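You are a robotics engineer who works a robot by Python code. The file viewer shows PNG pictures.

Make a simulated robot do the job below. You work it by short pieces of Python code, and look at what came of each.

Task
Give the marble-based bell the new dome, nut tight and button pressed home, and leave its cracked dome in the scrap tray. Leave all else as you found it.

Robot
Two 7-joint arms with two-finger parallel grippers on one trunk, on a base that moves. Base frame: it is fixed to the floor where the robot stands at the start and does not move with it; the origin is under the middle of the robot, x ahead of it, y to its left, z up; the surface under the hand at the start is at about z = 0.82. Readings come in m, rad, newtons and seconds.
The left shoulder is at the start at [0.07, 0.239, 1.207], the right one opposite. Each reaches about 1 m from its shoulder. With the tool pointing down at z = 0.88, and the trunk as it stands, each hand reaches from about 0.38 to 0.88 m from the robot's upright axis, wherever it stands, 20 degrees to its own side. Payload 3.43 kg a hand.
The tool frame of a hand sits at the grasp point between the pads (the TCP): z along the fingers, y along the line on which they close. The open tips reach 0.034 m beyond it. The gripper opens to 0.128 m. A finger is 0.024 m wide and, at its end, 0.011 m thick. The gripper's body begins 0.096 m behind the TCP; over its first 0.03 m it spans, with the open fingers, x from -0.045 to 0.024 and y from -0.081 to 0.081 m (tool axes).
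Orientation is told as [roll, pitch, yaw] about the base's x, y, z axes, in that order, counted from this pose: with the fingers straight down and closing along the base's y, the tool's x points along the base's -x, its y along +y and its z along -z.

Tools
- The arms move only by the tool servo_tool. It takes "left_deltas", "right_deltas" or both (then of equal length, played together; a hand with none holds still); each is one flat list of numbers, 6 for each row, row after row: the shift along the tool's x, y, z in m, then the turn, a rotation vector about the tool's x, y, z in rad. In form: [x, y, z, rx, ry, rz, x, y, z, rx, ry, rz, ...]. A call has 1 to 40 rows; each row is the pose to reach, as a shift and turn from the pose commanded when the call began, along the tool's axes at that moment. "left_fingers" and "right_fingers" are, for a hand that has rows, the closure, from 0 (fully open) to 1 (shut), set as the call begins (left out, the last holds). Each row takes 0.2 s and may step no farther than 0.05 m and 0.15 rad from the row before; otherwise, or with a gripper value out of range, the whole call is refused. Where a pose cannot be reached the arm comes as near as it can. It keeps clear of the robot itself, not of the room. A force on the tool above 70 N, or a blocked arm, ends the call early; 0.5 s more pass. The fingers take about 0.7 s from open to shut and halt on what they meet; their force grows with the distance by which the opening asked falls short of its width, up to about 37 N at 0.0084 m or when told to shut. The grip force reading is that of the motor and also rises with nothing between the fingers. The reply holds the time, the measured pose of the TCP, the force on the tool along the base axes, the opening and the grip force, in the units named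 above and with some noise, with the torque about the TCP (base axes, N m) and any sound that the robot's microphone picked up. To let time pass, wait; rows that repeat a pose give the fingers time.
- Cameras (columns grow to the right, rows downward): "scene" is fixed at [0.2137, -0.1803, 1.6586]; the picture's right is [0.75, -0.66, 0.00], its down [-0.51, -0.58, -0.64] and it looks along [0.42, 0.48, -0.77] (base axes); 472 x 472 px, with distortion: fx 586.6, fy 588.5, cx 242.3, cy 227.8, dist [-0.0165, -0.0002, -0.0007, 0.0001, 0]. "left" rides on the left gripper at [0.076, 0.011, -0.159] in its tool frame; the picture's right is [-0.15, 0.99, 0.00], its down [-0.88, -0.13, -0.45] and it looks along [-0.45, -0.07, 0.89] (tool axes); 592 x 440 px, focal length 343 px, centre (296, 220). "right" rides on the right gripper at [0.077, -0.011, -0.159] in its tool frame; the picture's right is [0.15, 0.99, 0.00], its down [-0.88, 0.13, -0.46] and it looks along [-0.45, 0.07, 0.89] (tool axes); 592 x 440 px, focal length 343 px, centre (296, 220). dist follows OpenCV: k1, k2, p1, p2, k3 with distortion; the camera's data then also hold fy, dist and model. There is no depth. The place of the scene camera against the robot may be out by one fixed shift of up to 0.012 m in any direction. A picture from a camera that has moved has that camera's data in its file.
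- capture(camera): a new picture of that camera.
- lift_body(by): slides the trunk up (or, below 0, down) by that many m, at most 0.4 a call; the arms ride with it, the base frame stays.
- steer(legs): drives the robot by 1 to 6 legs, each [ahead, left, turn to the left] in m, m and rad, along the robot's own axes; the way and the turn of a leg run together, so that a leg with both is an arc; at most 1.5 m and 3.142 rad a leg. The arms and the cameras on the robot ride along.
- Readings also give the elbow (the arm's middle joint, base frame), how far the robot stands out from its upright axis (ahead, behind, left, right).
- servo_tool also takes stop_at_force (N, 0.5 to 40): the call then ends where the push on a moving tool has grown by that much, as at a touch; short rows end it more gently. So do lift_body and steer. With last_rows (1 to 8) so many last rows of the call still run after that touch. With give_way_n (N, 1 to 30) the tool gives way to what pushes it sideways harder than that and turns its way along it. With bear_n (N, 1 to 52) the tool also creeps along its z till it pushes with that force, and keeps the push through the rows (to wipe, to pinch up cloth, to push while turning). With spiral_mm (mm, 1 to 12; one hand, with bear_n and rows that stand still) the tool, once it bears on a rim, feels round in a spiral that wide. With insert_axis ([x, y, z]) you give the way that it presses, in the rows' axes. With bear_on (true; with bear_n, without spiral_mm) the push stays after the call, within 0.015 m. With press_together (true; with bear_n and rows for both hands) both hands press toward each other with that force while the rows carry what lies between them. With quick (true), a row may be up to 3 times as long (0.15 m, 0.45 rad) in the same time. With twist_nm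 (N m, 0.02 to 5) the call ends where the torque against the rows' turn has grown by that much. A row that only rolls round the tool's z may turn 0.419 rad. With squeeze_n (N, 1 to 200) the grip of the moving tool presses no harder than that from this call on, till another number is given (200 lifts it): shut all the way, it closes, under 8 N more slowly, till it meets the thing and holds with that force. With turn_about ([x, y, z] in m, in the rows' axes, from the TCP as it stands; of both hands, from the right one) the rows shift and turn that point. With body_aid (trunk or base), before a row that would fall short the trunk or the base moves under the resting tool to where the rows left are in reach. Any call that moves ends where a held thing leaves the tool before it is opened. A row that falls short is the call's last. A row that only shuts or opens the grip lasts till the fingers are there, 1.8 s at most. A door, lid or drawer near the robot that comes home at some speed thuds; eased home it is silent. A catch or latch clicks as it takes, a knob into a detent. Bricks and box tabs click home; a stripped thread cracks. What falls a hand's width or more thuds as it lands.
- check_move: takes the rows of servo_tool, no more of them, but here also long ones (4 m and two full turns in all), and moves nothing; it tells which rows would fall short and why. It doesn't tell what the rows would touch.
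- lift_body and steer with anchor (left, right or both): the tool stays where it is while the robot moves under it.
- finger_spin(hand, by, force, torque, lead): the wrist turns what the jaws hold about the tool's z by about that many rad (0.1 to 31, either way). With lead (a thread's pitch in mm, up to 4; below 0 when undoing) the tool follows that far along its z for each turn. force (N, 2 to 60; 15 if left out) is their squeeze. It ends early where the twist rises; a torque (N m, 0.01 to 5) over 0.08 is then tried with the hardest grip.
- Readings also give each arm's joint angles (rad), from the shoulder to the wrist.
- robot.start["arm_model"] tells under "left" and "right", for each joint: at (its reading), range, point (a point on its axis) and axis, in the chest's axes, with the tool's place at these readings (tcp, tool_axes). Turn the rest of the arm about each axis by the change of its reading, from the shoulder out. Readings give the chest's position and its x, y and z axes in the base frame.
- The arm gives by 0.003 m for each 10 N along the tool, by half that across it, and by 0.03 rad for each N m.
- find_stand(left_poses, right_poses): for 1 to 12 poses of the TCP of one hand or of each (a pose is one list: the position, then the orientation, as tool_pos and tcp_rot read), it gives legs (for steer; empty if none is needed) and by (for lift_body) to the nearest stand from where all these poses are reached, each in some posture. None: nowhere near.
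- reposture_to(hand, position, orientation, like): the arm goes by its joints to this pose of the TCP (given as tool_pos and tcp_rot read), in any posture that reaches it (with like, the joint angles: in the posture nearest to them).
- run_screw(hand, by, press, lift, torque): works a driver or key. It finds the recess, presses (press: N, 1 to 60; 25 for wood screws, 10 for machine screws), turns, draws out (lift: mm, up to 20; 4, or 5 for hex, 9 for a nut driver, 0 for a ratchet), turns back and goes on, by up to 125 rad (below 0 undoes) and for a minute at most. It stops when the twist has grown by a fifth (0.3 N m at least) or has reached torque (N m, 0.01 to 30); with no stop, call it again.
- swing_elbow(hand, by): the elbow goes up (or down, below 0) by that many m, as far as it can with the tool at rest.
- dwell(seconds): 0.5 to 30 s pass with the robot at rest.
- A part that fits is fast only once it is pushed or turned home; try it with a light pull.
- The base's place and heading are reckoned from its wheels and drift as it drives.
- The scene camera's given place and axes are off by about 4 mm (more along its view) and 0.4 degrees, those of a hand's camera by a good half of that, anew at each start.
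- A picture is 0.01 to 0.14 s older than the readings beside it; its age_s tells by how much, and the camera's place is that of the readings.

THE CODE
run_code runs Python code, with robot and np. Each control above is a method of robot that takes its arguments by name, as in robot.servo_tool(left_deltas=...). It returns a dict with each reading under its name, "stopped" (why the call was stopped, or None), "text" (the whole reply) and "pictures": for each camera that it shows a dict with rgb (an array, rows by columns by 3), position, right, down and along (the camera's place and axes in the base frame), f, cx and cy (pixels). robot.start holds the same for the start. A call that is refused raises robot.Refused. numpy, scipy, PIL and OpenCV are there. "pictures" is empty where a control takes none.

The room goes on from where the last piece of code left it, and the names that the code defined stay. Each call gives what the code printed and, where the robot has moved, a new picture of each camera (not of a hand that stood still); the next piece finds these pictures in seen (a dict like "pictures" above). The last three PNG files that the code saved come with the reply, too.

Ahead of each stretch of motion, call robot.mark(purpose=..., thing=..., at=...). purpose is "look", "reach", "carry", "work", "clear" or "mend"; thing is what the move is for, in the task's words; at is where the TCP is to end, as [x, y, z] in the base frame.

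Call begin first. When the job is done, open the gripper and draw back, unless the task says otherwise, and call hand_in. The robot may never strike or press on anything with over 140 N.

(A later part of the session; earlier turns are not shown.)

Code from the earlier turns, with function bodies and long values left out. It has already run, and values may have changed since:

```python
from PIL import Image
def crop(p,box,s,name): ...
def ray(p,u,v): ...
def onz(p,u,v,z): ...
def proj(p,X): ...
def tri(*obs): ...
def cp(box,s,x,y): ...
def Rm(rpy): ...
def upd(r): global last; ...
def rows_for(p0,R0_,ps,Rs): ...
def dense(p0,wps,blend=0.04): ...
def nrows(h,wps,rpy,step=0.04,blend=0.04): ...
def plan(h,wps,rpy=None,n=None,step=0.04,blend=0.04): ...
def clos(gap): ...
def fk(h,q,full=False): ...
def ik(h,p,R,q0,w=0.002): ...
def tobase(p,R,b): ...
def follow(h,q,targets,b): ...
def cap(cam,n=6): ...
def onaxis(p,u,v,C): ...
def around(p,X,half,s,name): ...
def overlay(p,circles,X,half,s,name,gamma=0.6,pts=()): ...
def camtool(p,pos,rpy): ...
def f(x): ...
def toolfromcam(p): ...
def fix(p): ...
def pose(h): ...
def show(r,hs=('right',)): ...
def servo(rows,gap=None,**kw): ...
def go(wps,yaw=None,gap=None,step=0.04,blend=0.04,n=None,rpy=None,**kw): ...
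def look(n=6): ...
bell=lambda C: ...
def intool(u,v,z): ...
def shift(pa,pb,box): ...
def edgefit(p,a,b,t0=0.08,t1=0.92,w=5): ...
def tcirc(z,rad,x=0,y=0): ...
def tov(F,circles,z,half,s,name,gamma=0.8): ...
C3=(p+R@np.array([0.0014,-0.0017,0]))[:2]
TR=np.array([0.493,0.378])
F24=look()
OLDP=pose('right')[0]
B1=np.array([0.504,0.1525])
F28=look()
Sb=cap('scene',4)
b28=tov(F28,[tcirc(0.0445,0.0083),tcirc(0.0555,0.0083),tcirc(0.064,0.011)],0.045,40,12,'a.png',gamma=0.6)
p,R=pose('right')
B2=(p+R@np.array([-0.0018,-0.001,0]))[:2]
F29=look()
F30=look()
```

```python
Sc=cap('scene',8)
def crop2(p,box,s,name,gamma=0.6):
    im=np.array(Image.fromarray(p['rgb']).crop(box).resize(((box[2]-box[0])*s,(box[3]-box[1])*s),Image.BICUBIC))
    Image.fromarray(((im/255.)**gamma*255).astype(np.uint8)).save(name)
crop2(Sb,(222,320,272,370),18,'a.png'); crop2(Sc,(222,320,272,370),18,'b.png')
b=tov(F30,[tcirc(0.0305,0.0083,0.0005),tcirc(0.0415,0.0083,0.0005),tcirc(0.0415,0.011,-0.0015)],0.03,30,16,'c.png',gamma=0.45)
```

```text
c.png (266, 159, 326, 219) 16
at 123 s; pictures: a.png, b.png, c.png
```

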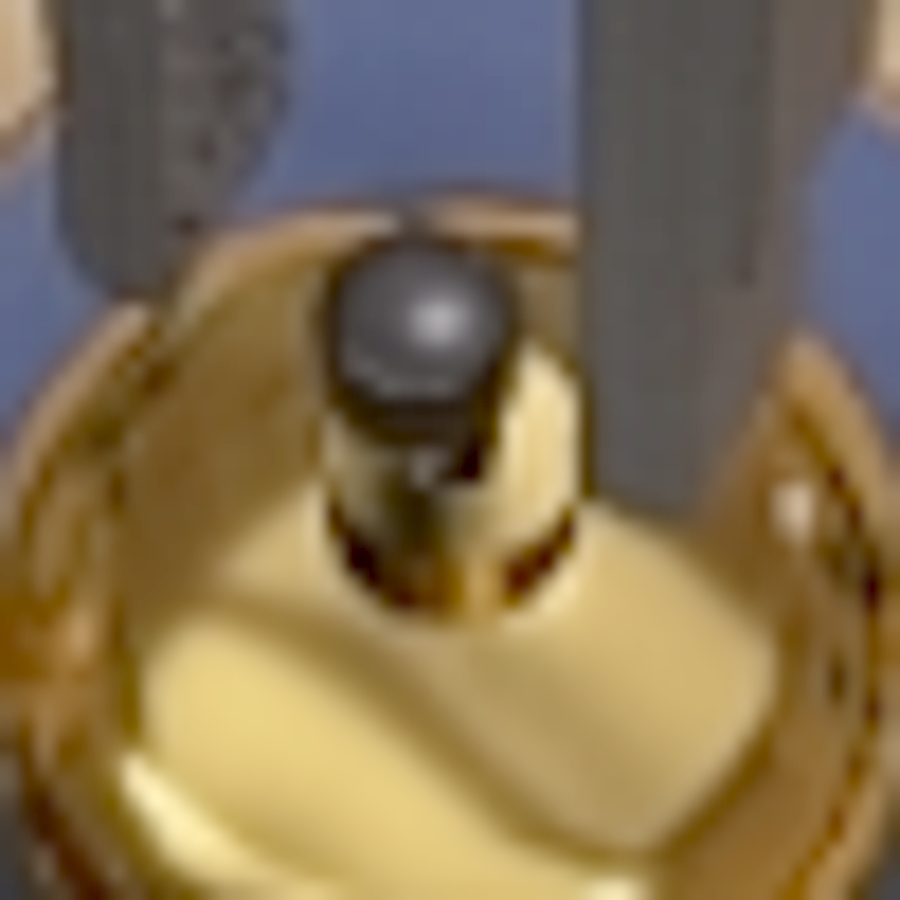

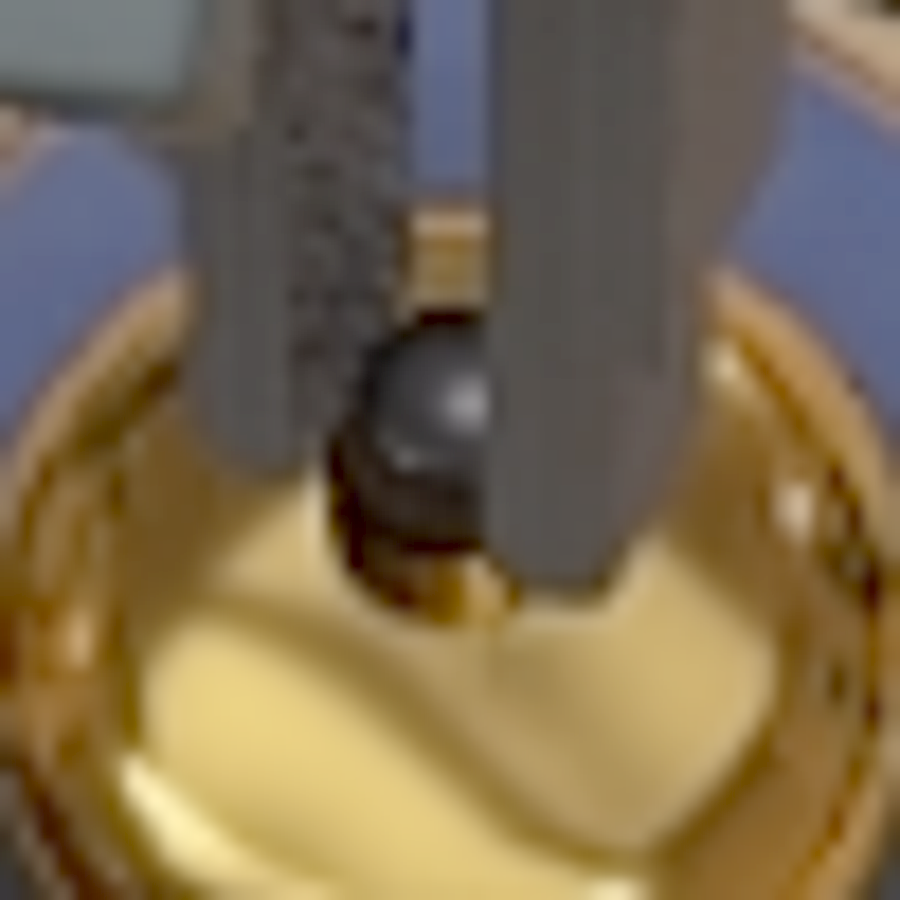

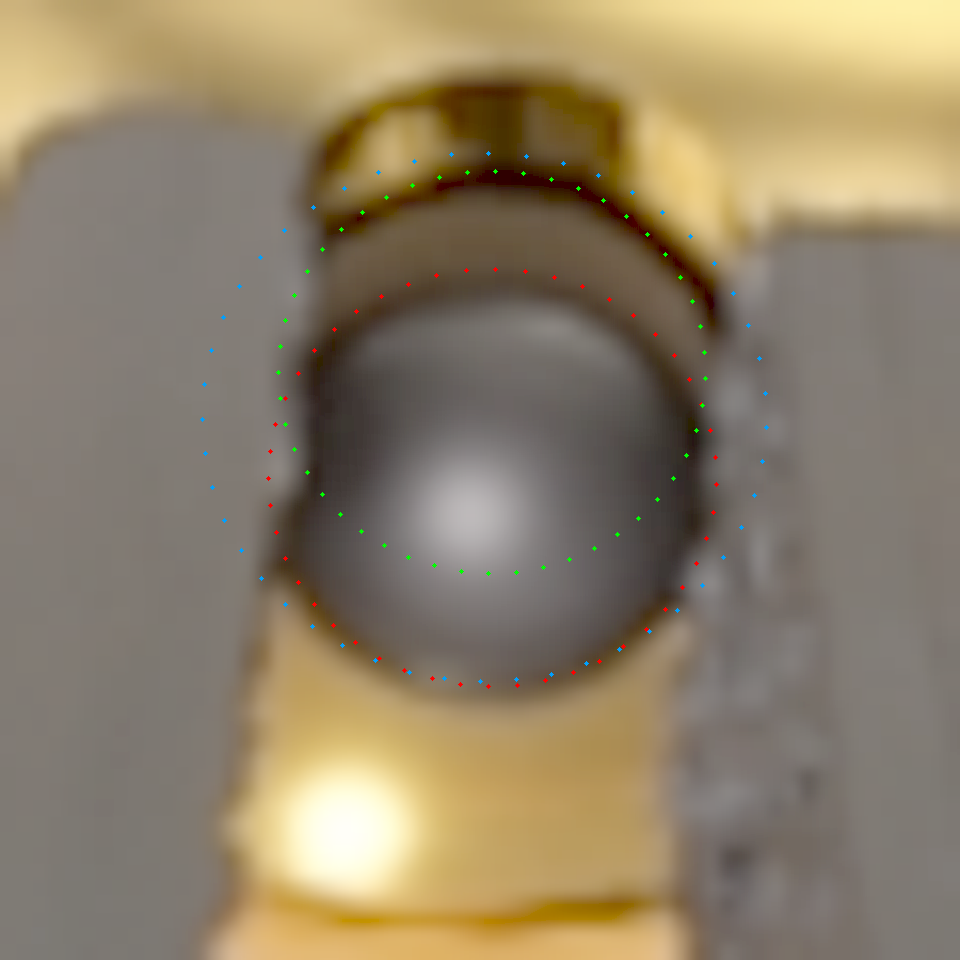

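```python
robot.mark(purpose="mend",thing="the bell's button",at=[0.506,0.152,0.906])
r=servo([0,0,0,0,0,0, 0,0,0.001,0,0,0, 0,0,0.003,0,0,0, 0,0,0.005,0,0,0],gap=0.024,stop_at_force=5)
F31=look()
r=servo([0]*6,gap=0,squeeze_n=25)
F32=look()
b=tov(F31,[tcirc(0.0255,0.0083),tcirc(0.0365,0.0083),tcirc(0.0365,0.011)],0.03,40,12,'a.png',gamma=0.6)
b=tov(F32,[tcirc(0.0255,0.0083),tcirc(0.0365,0.0083),tcirc(0.0365,0.011)],0.03,40,12,'b.png',gamma=0.6)
```

```text
t 124.4 stopped None
  right tool_pos=[0.5048, 0.1538, 0.9058] tcp_rot=[0.002, -0.002, 0.389] wrist_force=[0.3, -0.8, -0.3] wrist_torque=[-0.02, -0.01, 0.03] finger_gap=0.0239 finger_force=0.0
  cmd [0.506  0.1523 0.907 ]
cam tool [0.5069 0.1536 0.9065] [-0.     -0.0022  0.3882]
t 125.5 stopped None
  right tool_pos=[0.5056, 0.1519, 0.9063] tcp_rot=[0.002, -0.005, 0.388] wrist_force=[0.7, 1.4, 0.4] wrist_torque=[0.0, -0.03, 0.03] finger_gap=0.0165 finger_force=21.5
   left_mean force [0.02, 0.16, -0.2]
   right_mean force [0.24, 0.19, 0.05]
  cmd [0.506  0.1523 0.907 ]
cam tool [0.5074 0.1524 0.9058] [ 0.0027 -0.006   0.389 ]
a.png (256, 149, 336, 229) 12
b.png (256, 149, 336, 229) 12
at 125 s; pictures: scene, right, a.png, b.png
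```

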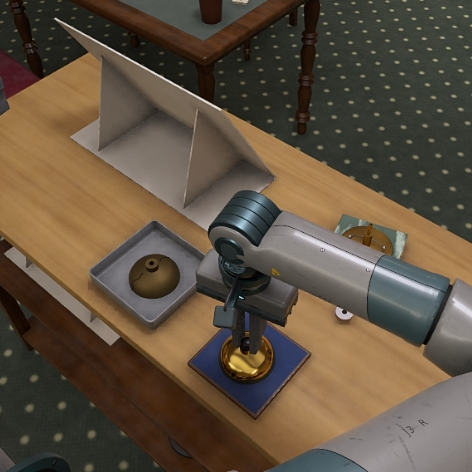

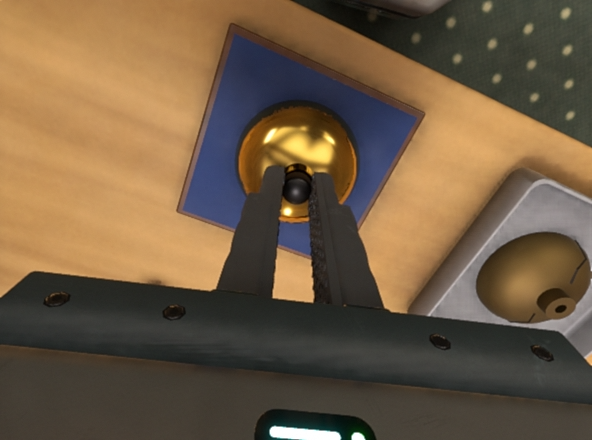

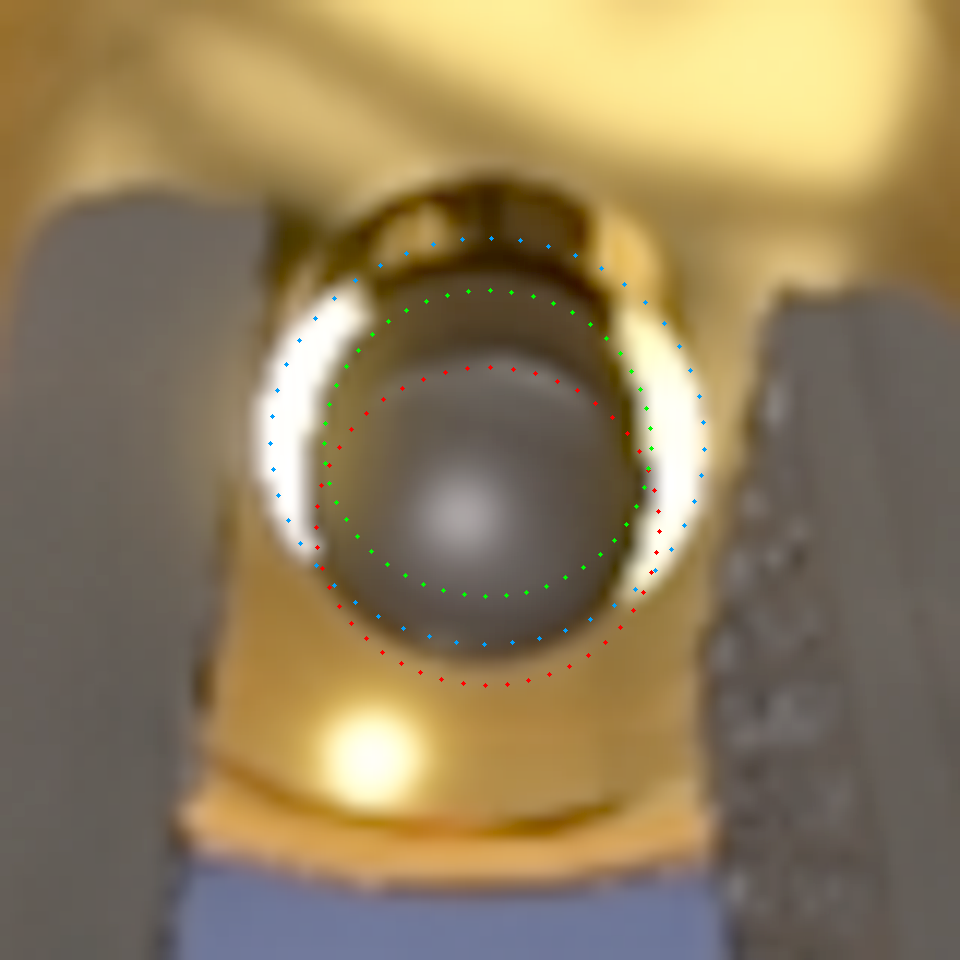

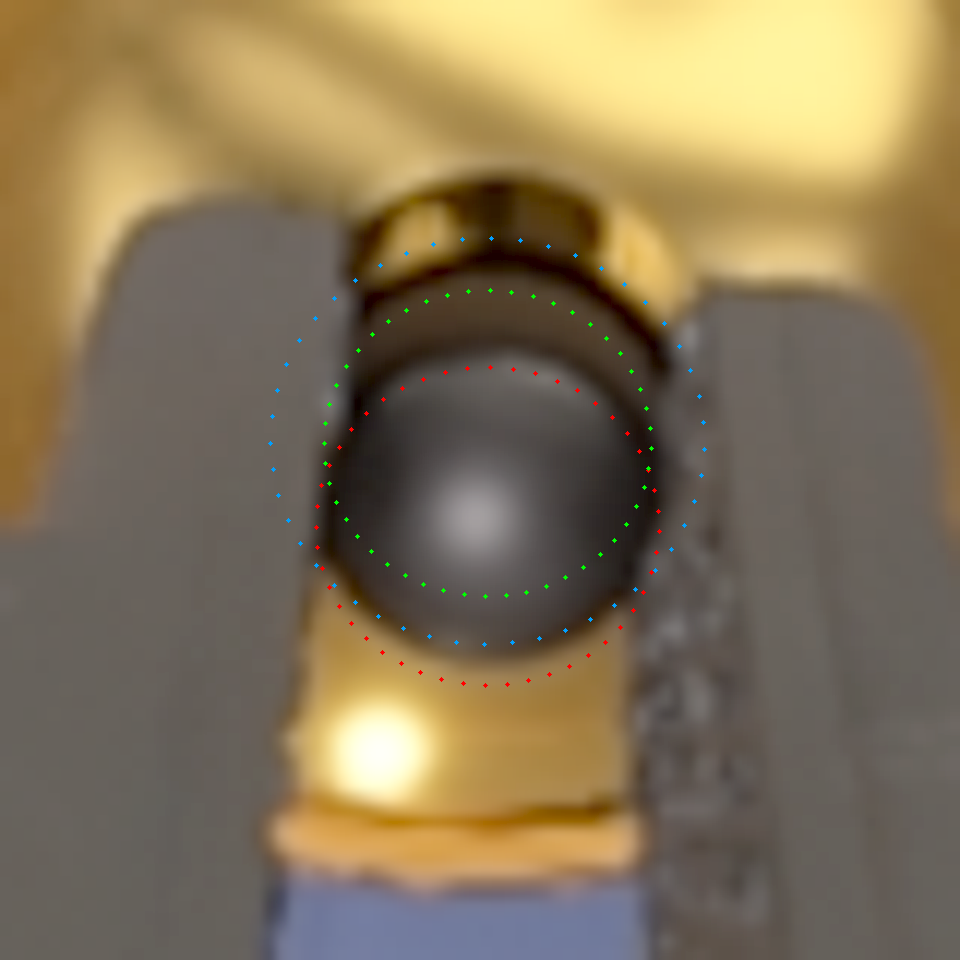

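```python
robot.mark(purpose="carry",thing="the bell's button",at=[0.493,0.378,0.901])
p,R=pose('right'); B3=(p+R@np.array([-0.0013,0,0]))[:2]
r=go([[*B3,0.911],[*B3,0.95]],step=0.011,blend=0.002,stop_at_force=6)
F33=look(); Sb=cap('scene',4)
crop2(Sb,(212,305,282,385),12,'c.png')
b33=tov(F33,[tcirc(0.0255,0.0083),tcirc(0.0365,0.0083),tcirc(0.0645,0.0012)],0.05,40,12,'a.png',gamma=0.8)
```

```text
t 127.9 stopped None
  right tool_pos=[0.5067, 0.1531, 0.9499] tcp_rot=[0.002, -0.005, 0.388] wrist_force=[-0.6, -0.3, 0.0] wrist_torque=[-0.01, 0.0, -0.01] finger_gap=0.0165 finger_force=22.2
  cmd [0.5072 0.1527 0.95  ]
cam tool [0.5076 0.1532 0.9491] [ 0.0022 -0.0057  0.3896]
a.png (256, 138, 336, 218) 12
at 128 s; pictures: scene, right, c.png, a.png
```

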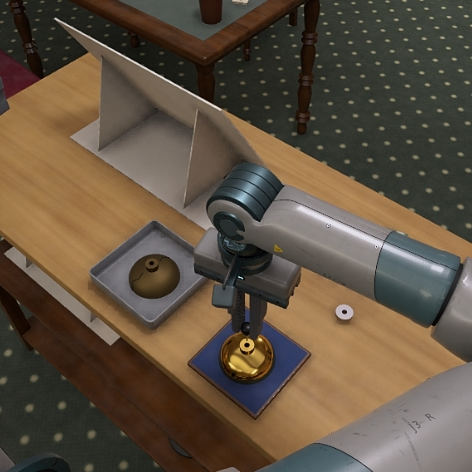

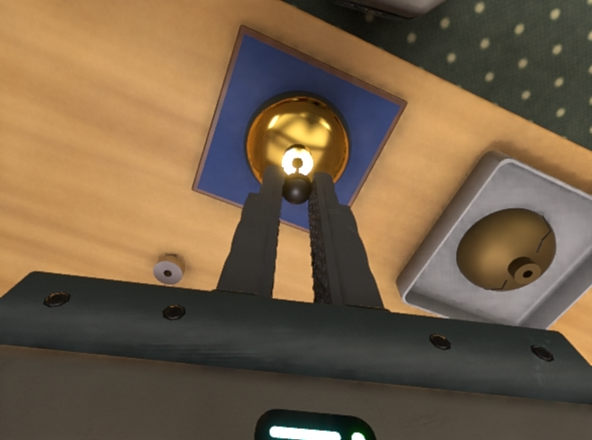

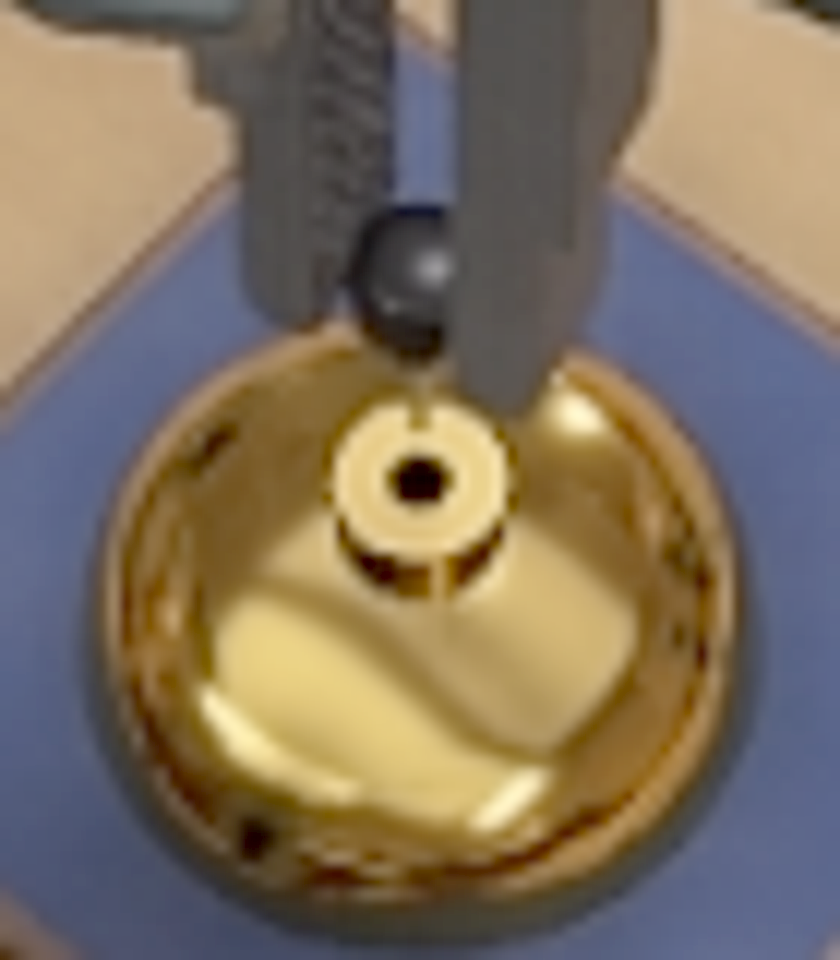

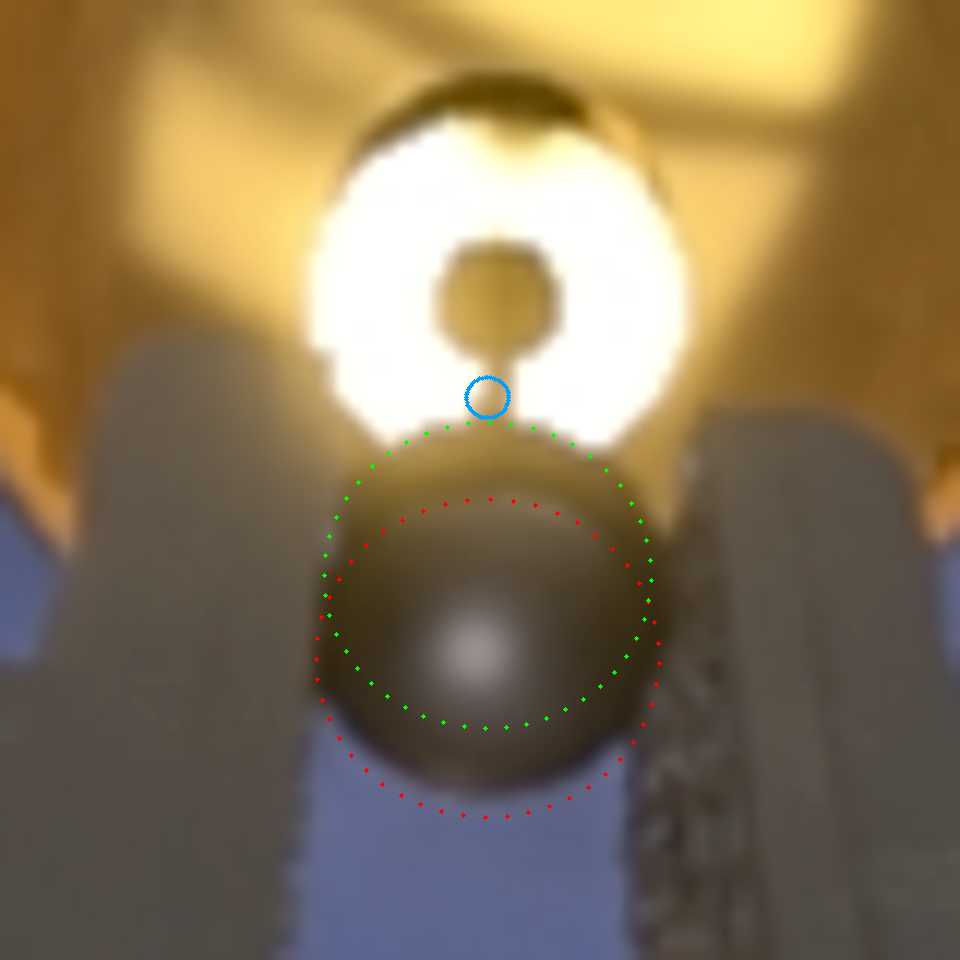

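```python
T2_=(OLDP+R@np.array([-0.0012,0,0]))[:2]
r=go([[0.505,0.19,0.96],[0.495,0.35,0.958],[*T2_,0.94]],blend=0.04)
F34=look()
b34=tov(F34,[tcirc(0.0645,0.0012,0.0012),tcirc(0.076,0.011,0.0012)],0.06,40,12,'a.png',gamma=0.6)
```

```text
t 130.2 stopped None
  right tool_pos=[0.493, 0.3802, 0.9382] tcp_rot=[0.002, -0.005, 0.388] wrist_force=[-1.0, -0.4, -0.4] wrist_torque=[-0.03, -0.03, 0.0] finger_gap=0.0165 finger_force=21.7
  cmd [0.4941 0.3785 0.94  ]
cam tool [0.4944 0.3798 0.9381] [ 0.0008 -0.0048  0.389 ]
a.png (256, 132, 336, 212) 12
at 130 s; pictures: scene, right, a.png
```

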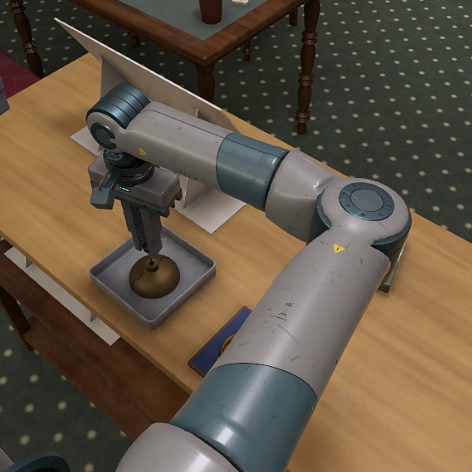

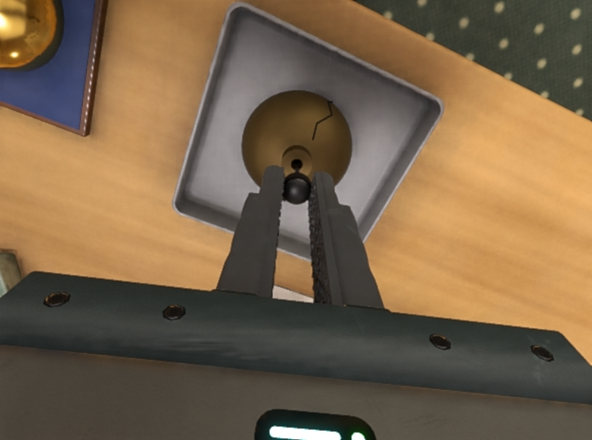

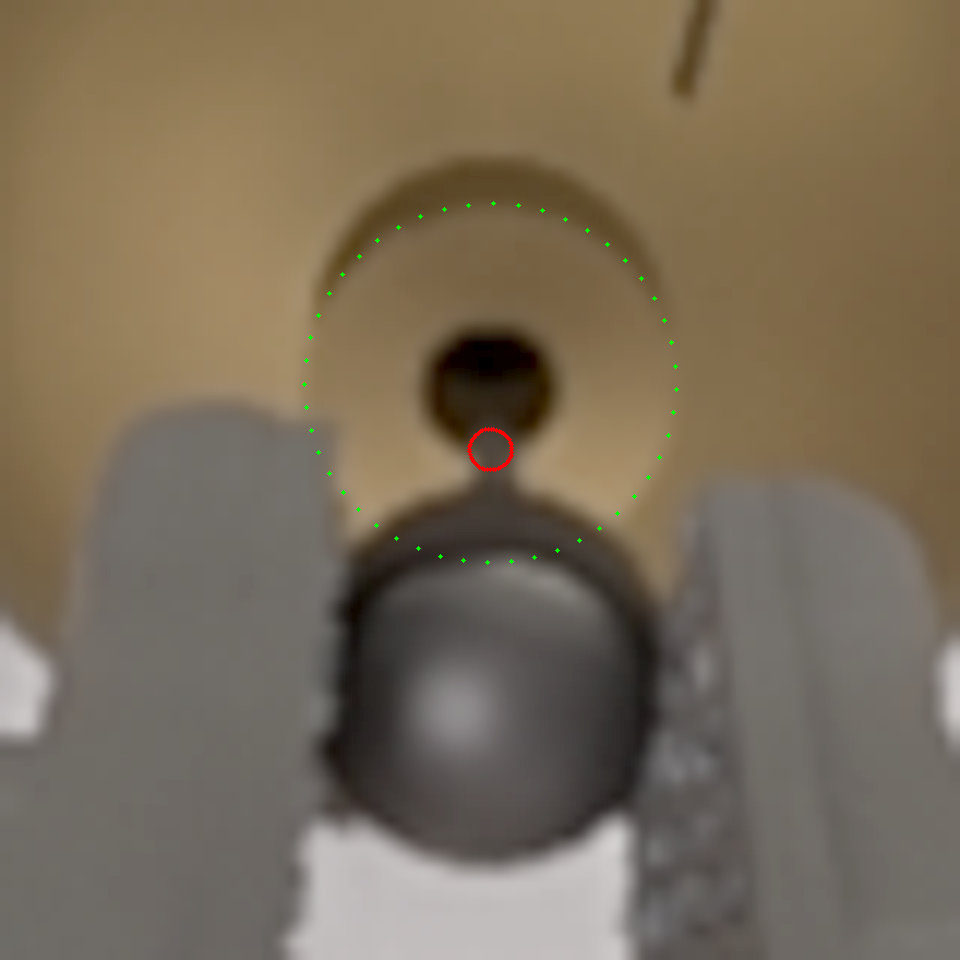

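```python
r=go([[*T2_,0.898]],step=0.008,stop_at_force=3)
F35=look(); Sb=cap('scene',4)
crop2(Sb,(118,230,188,310),12,'c.png')
b=tov(F35,[tcirc(0.0365,0.011,0.0012)],0.03,40,12,'a.png',gamma=0.6)
```

```text
t 132.8 stopped stopped in row 8 (right hand): the force on the tool changed by as much as was asked; the commanded pose now lies on the row's line, as far along as the tool got
  right tool_pos=[0.4929, 0.38, 0.9016] tcp_rot=[0.002, -0.004, 0.388] wrist_force=[0.3, 0.0, -0.1] wrist_torque=[0.0, -0.01, -0.02] finger_gap=0.0165 finger_force=22.1
   stopped in row 8 (right hand) the force on the tool changed by as much as was asked; the commanded pose now lies on the row's line, as far along as the tool got
  (cmd z resynced)
  cmd [0.4941 0.3785 0.9016]
cam tool [0.4952 0.3797 0.9002] [ 0.0009 -0.0055  0.3873]
a.png (256, 149, 336, 229) 12
at 133 s; pictures: scene, right, c.png, a.png
```

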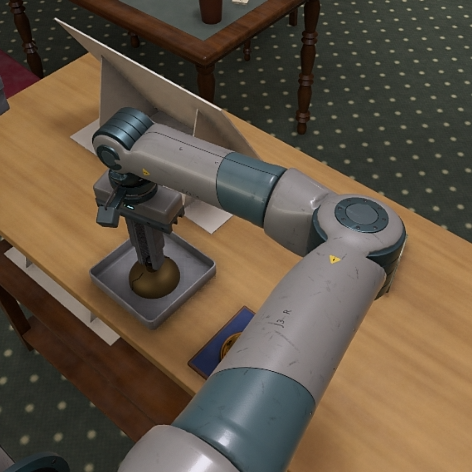

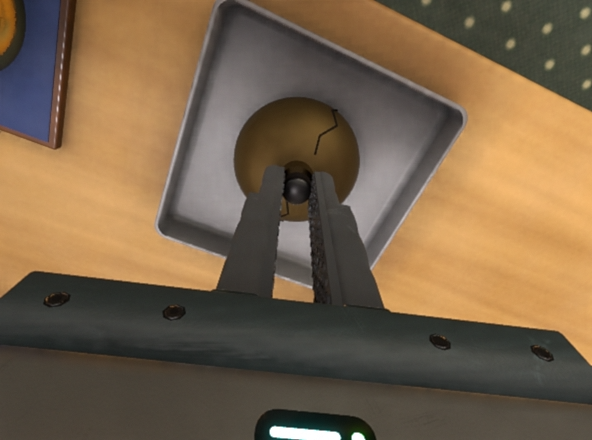

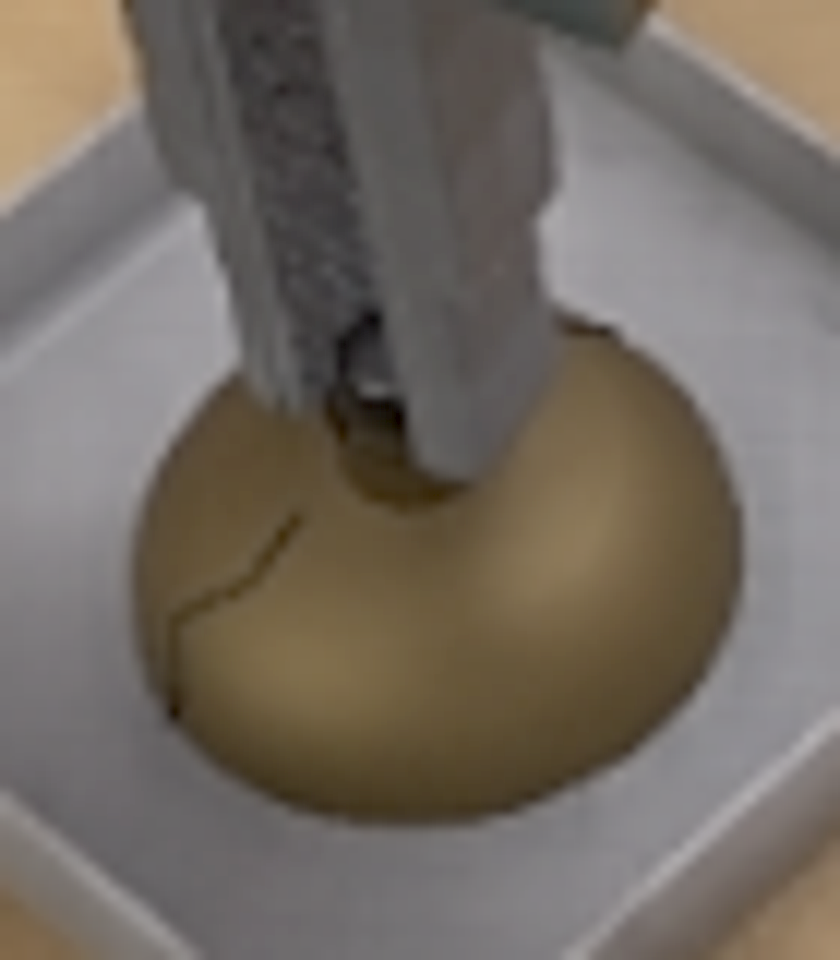

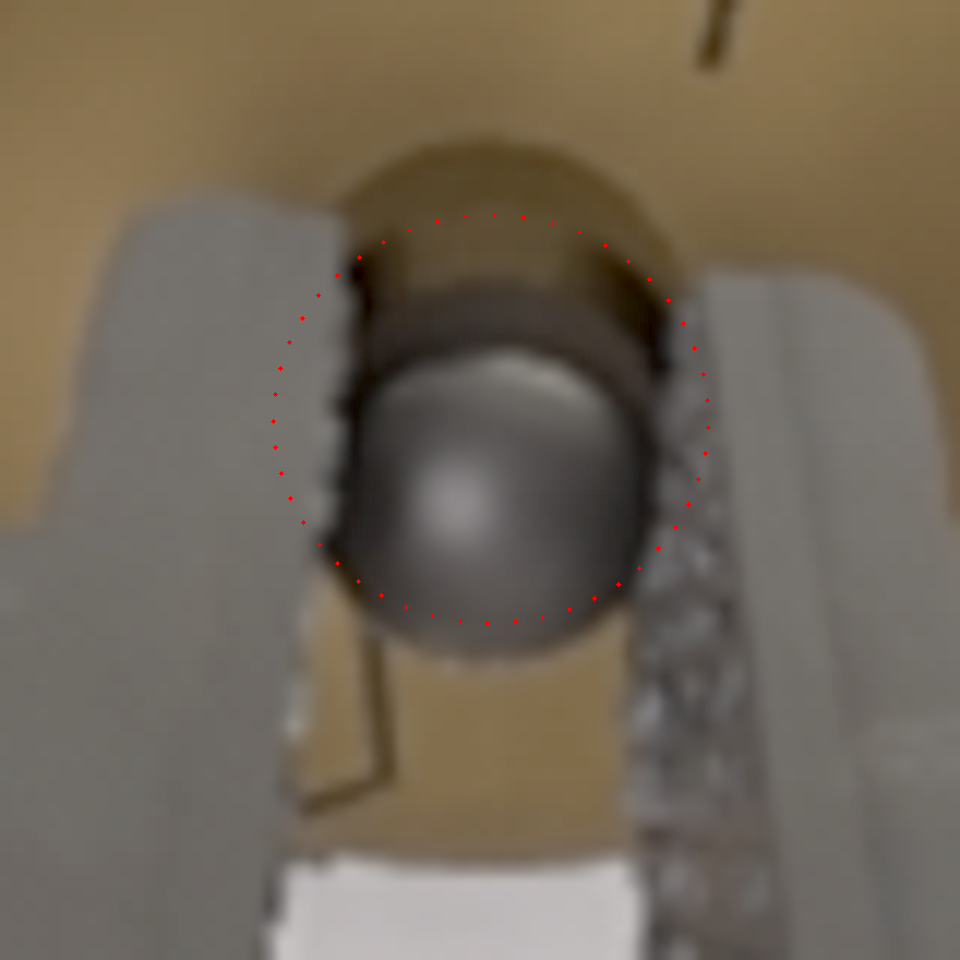

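```python
robot.mark(purpose="clear",thing="the bell's button",at=[0.494,0.378,0.93])
r=servo([0,0,0.0003,0,0,0],gap=0.034); BTN2=pose('right')[0]
F36=look()
b=tov(F36,[tcirc(0.0255,0.0083),tcirc(0.0365,0.0083),tcirc(0.0365,0.011)],0.03,40,12,'b.png',gamma=0.6)
robot.mark(purpose="reach",thing="the new dome",at=[0.506,0.1525,0.8955])
N1=np.array([0.5063,0.1526])
r=go([[*BTN2[:2],0.95],[*N1,0.95],[*N1,0.912]],blend=0.03)
F37=look()
b37=tov(F37,[tcirc(0.0415,0.004),tcirc(0.0415,0.011)],0.04,40,12,'a.png',gamma=1.0)
```

```text
t 133.3 stopped None
  right tool_pos=[0.4923, 0.3789, 0.9004] tcp_rot=[0.0, -0.004, 0.388] wrist_force=[0.7, -0.5, 0.3] wrist_torque=[0.0, -0.03, -0.02] finger_gap=0.0345 finger_force=0.2
  cmd [0.4941 0.3785 0.9013]
cam tool [0.4947 0.3791 0.9001] [ 0.0001 -0.0043  0.3873]
b.png (256, 149, 336, 229) 12
t 136.1 stopped None
  right tool_pos=[0.5061, 0.153, 0.9118] tcp_rot=[0.002, -0.004, 0.388] wrist_force=[-0.6, 0.0, 0.1] wrist_torque=[0.02, -0.01, 0.0] finger_gap=0.0345 finger_force=0.0
  cmd [0.5063 0.1526 0.912 ]
cam tool [0.5078 0.1532 0.9113] [ 0.0005 -0.0024  0.3896]
a.png (256, 143, 336, 223) 12
at 136 s; pictures: scene, right, b.png, a.png
```

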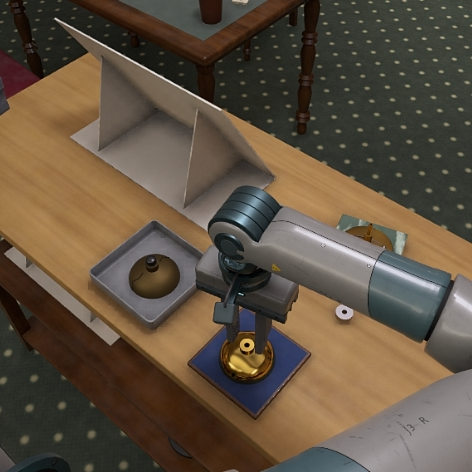

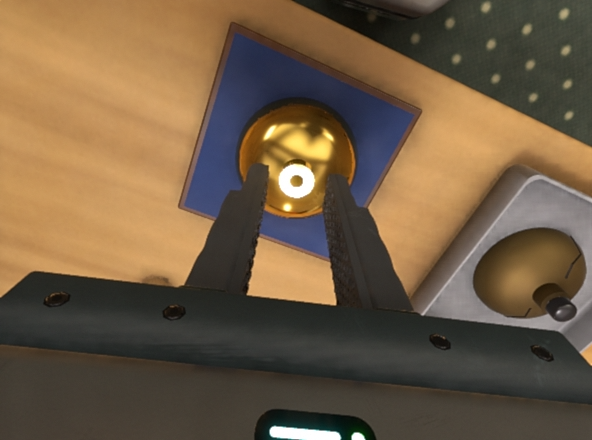

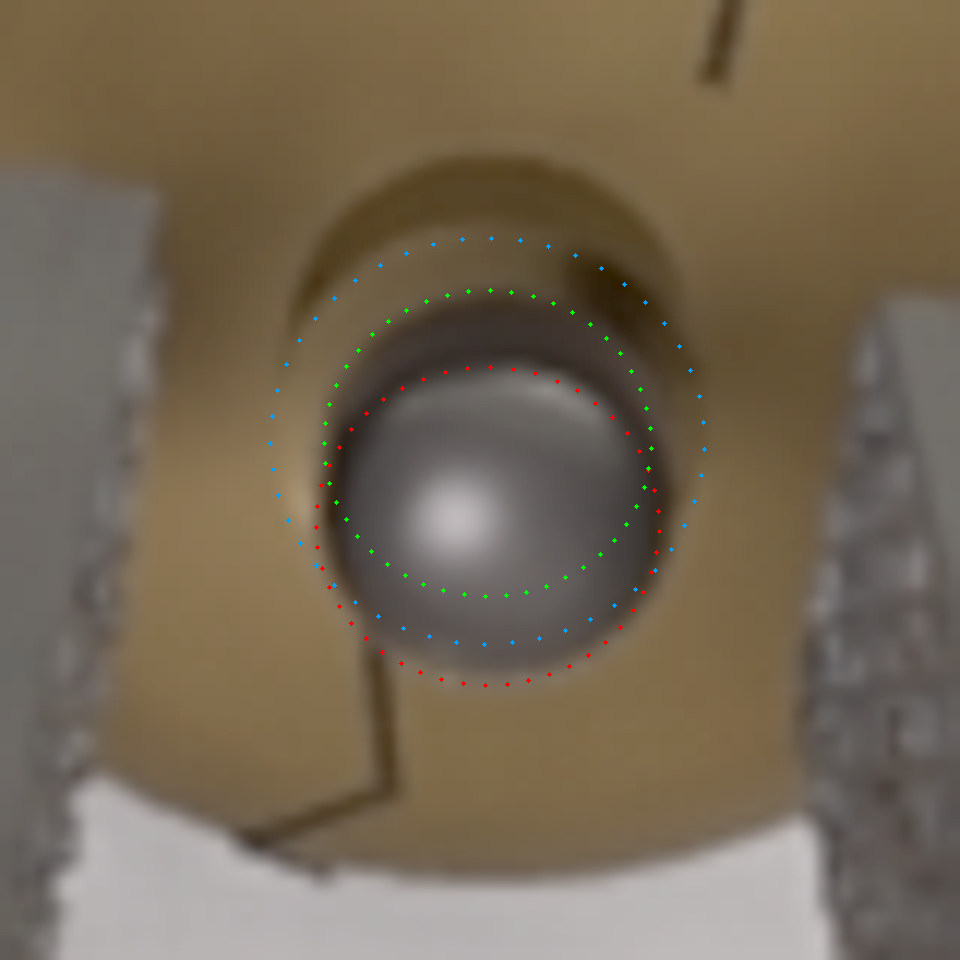

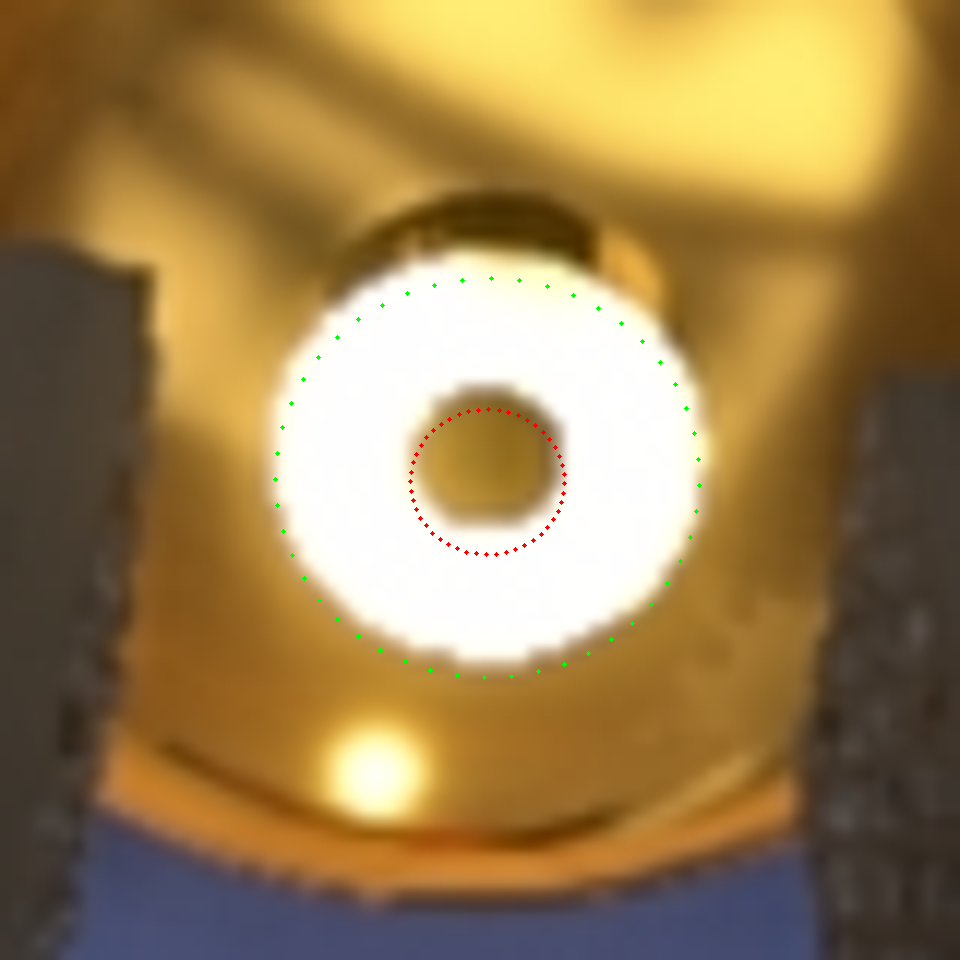

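```python
p,R=pose('right'); N2=(p+R@np.array([0.001,0,0]))[:2]
r=go([[*N2,0.8955]],step=0.009,gap=0.03,stop_at_force=6)
r=servo([0]*6,gap=0,squeeze_n=30)
F38=look()
b=tov(F38,[tcirc(0.026,0.011),tcirc(0.036,0.011)],0.024,40,12,'b.png',gamma=1.0)
```

```text
t 137.2 stopped None
  right tool_pos=[0.5051, 0.1529, 0.894] tcp_rot=[0.002, -0.003, 0.388] wrist_force=[0.8, -0.1, -0.3] wrist_torque=[0.01, -0.01, 0.01] finger_gap=0.0305 finger_force=0.1
  cmd [0.5054 0.1522 0.8955]
t 138.2 stopped None
  right tool_pos=[0.5054, 0.152, 0.8943] tcp_rot=[0.0, -0.001, 0.388] wrist_force=[-0.1, 0.4, -0.5] wrist_torque=[0.04, 0.01, 0.0] finger_gap=0.0209 finger_force=29.7
   left_mean force [0.3, -0.04, 0.23]
   right_mean force [-0.04, 0.19, -0.13]
  cmd [0.5054 0.1522 0.8955]
cam tool [0.5057 0.1529 0.8943] [-0.0013 -0.0006  0.3874]
b.png (256, 153, 336, 233) 12
at 138 s; pictures: scene, right, b.png
```

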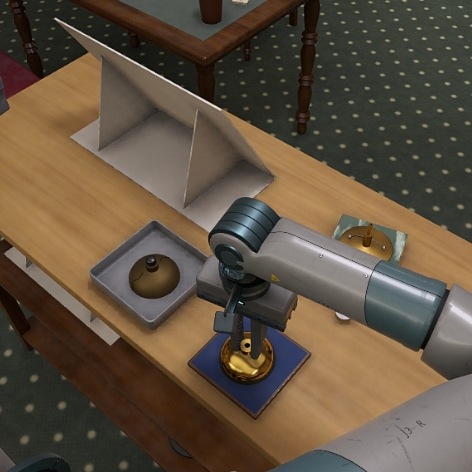

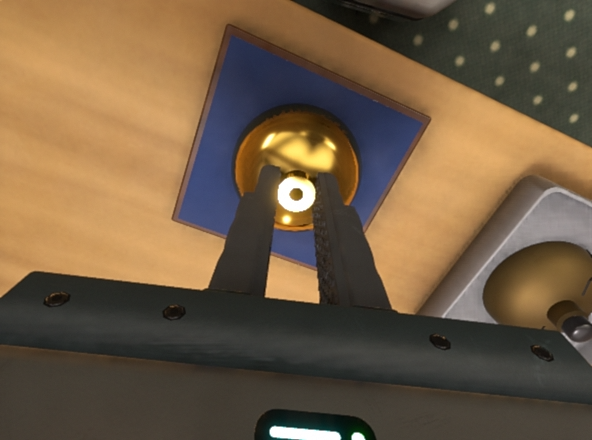

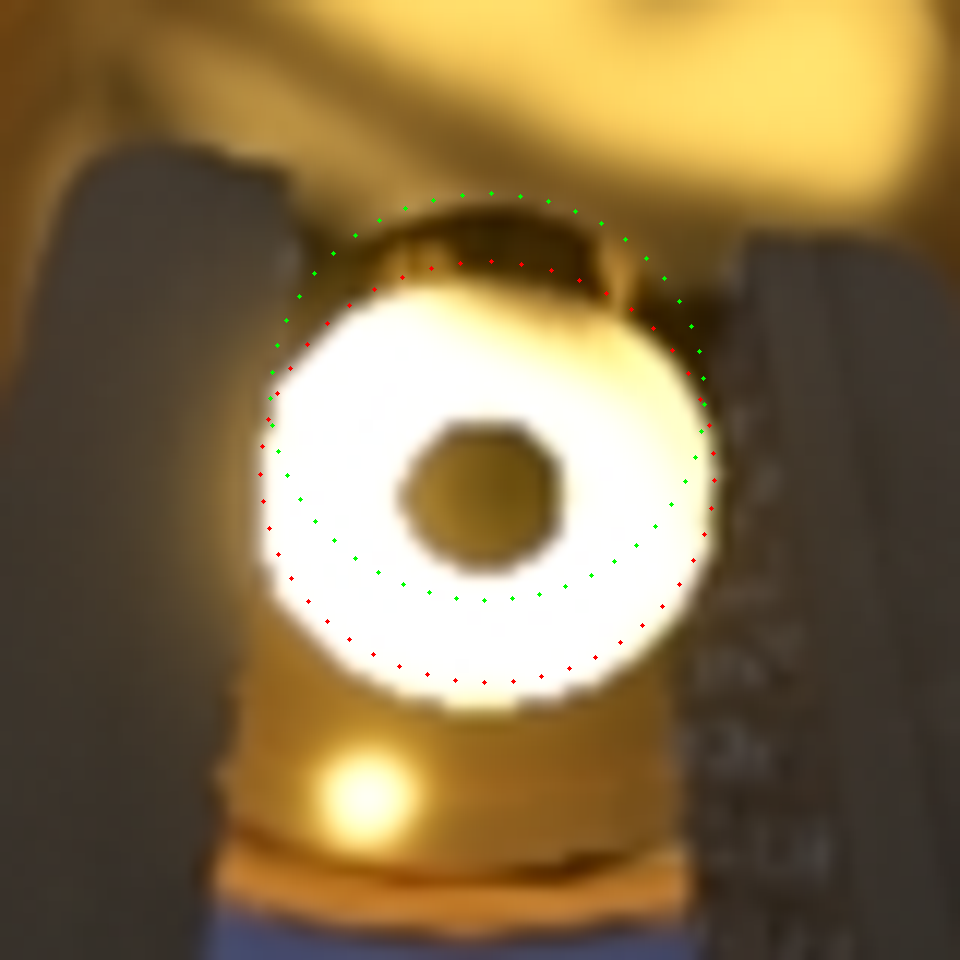

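```python
robot.mark(purpose="carry",thing="the new dome",at=[0.8,0.1634,0.922])
C4=(np.r_[C3,0]+R@np.array([0.0004,0,0]))[:2]
r=go([[*N2,0.93],[0.68,0.16,1.0],[*C4,1.005],[*C4,0.988]],blend=0.05)
F39=look(); Sb=cap('scene',4)
print(shift(F24,F39,(222,50,250,78)),shift(F24,F39,(364,64,392,92)))
crop(Sb,(310,160,420,300),7,'c.png')
b=tov(F39,[tcirc(0.026,0.011),tcirc(0.036,0.011)],0.024,40,12,'b.png',gamma=1.0)
```

```text
t 141.2 stopped None
  right tool_pos=[0.8003, 0.1659, 0.9882] tcp_rot=[-0.002, 0.002, 0.389] wrist_force=[0.7, 0.7, -2.0] wrist_torque=[0.0, -0.02, 0.01] finger_gap=0.0209 finger_force=29.8
  cmd [0.7998 0.1632 0.988 ]
cam tool [0.8023 0.1655 0.9875] [-0.002   0.0008  0.3889]
[-1.0865 -3.9137  0.9768] [ 0.8781 -3.2723  0.9882]
b.png (256, 153, 336, 233) 12
at 141 s; pictures: scene, right, c.png, b.png
```

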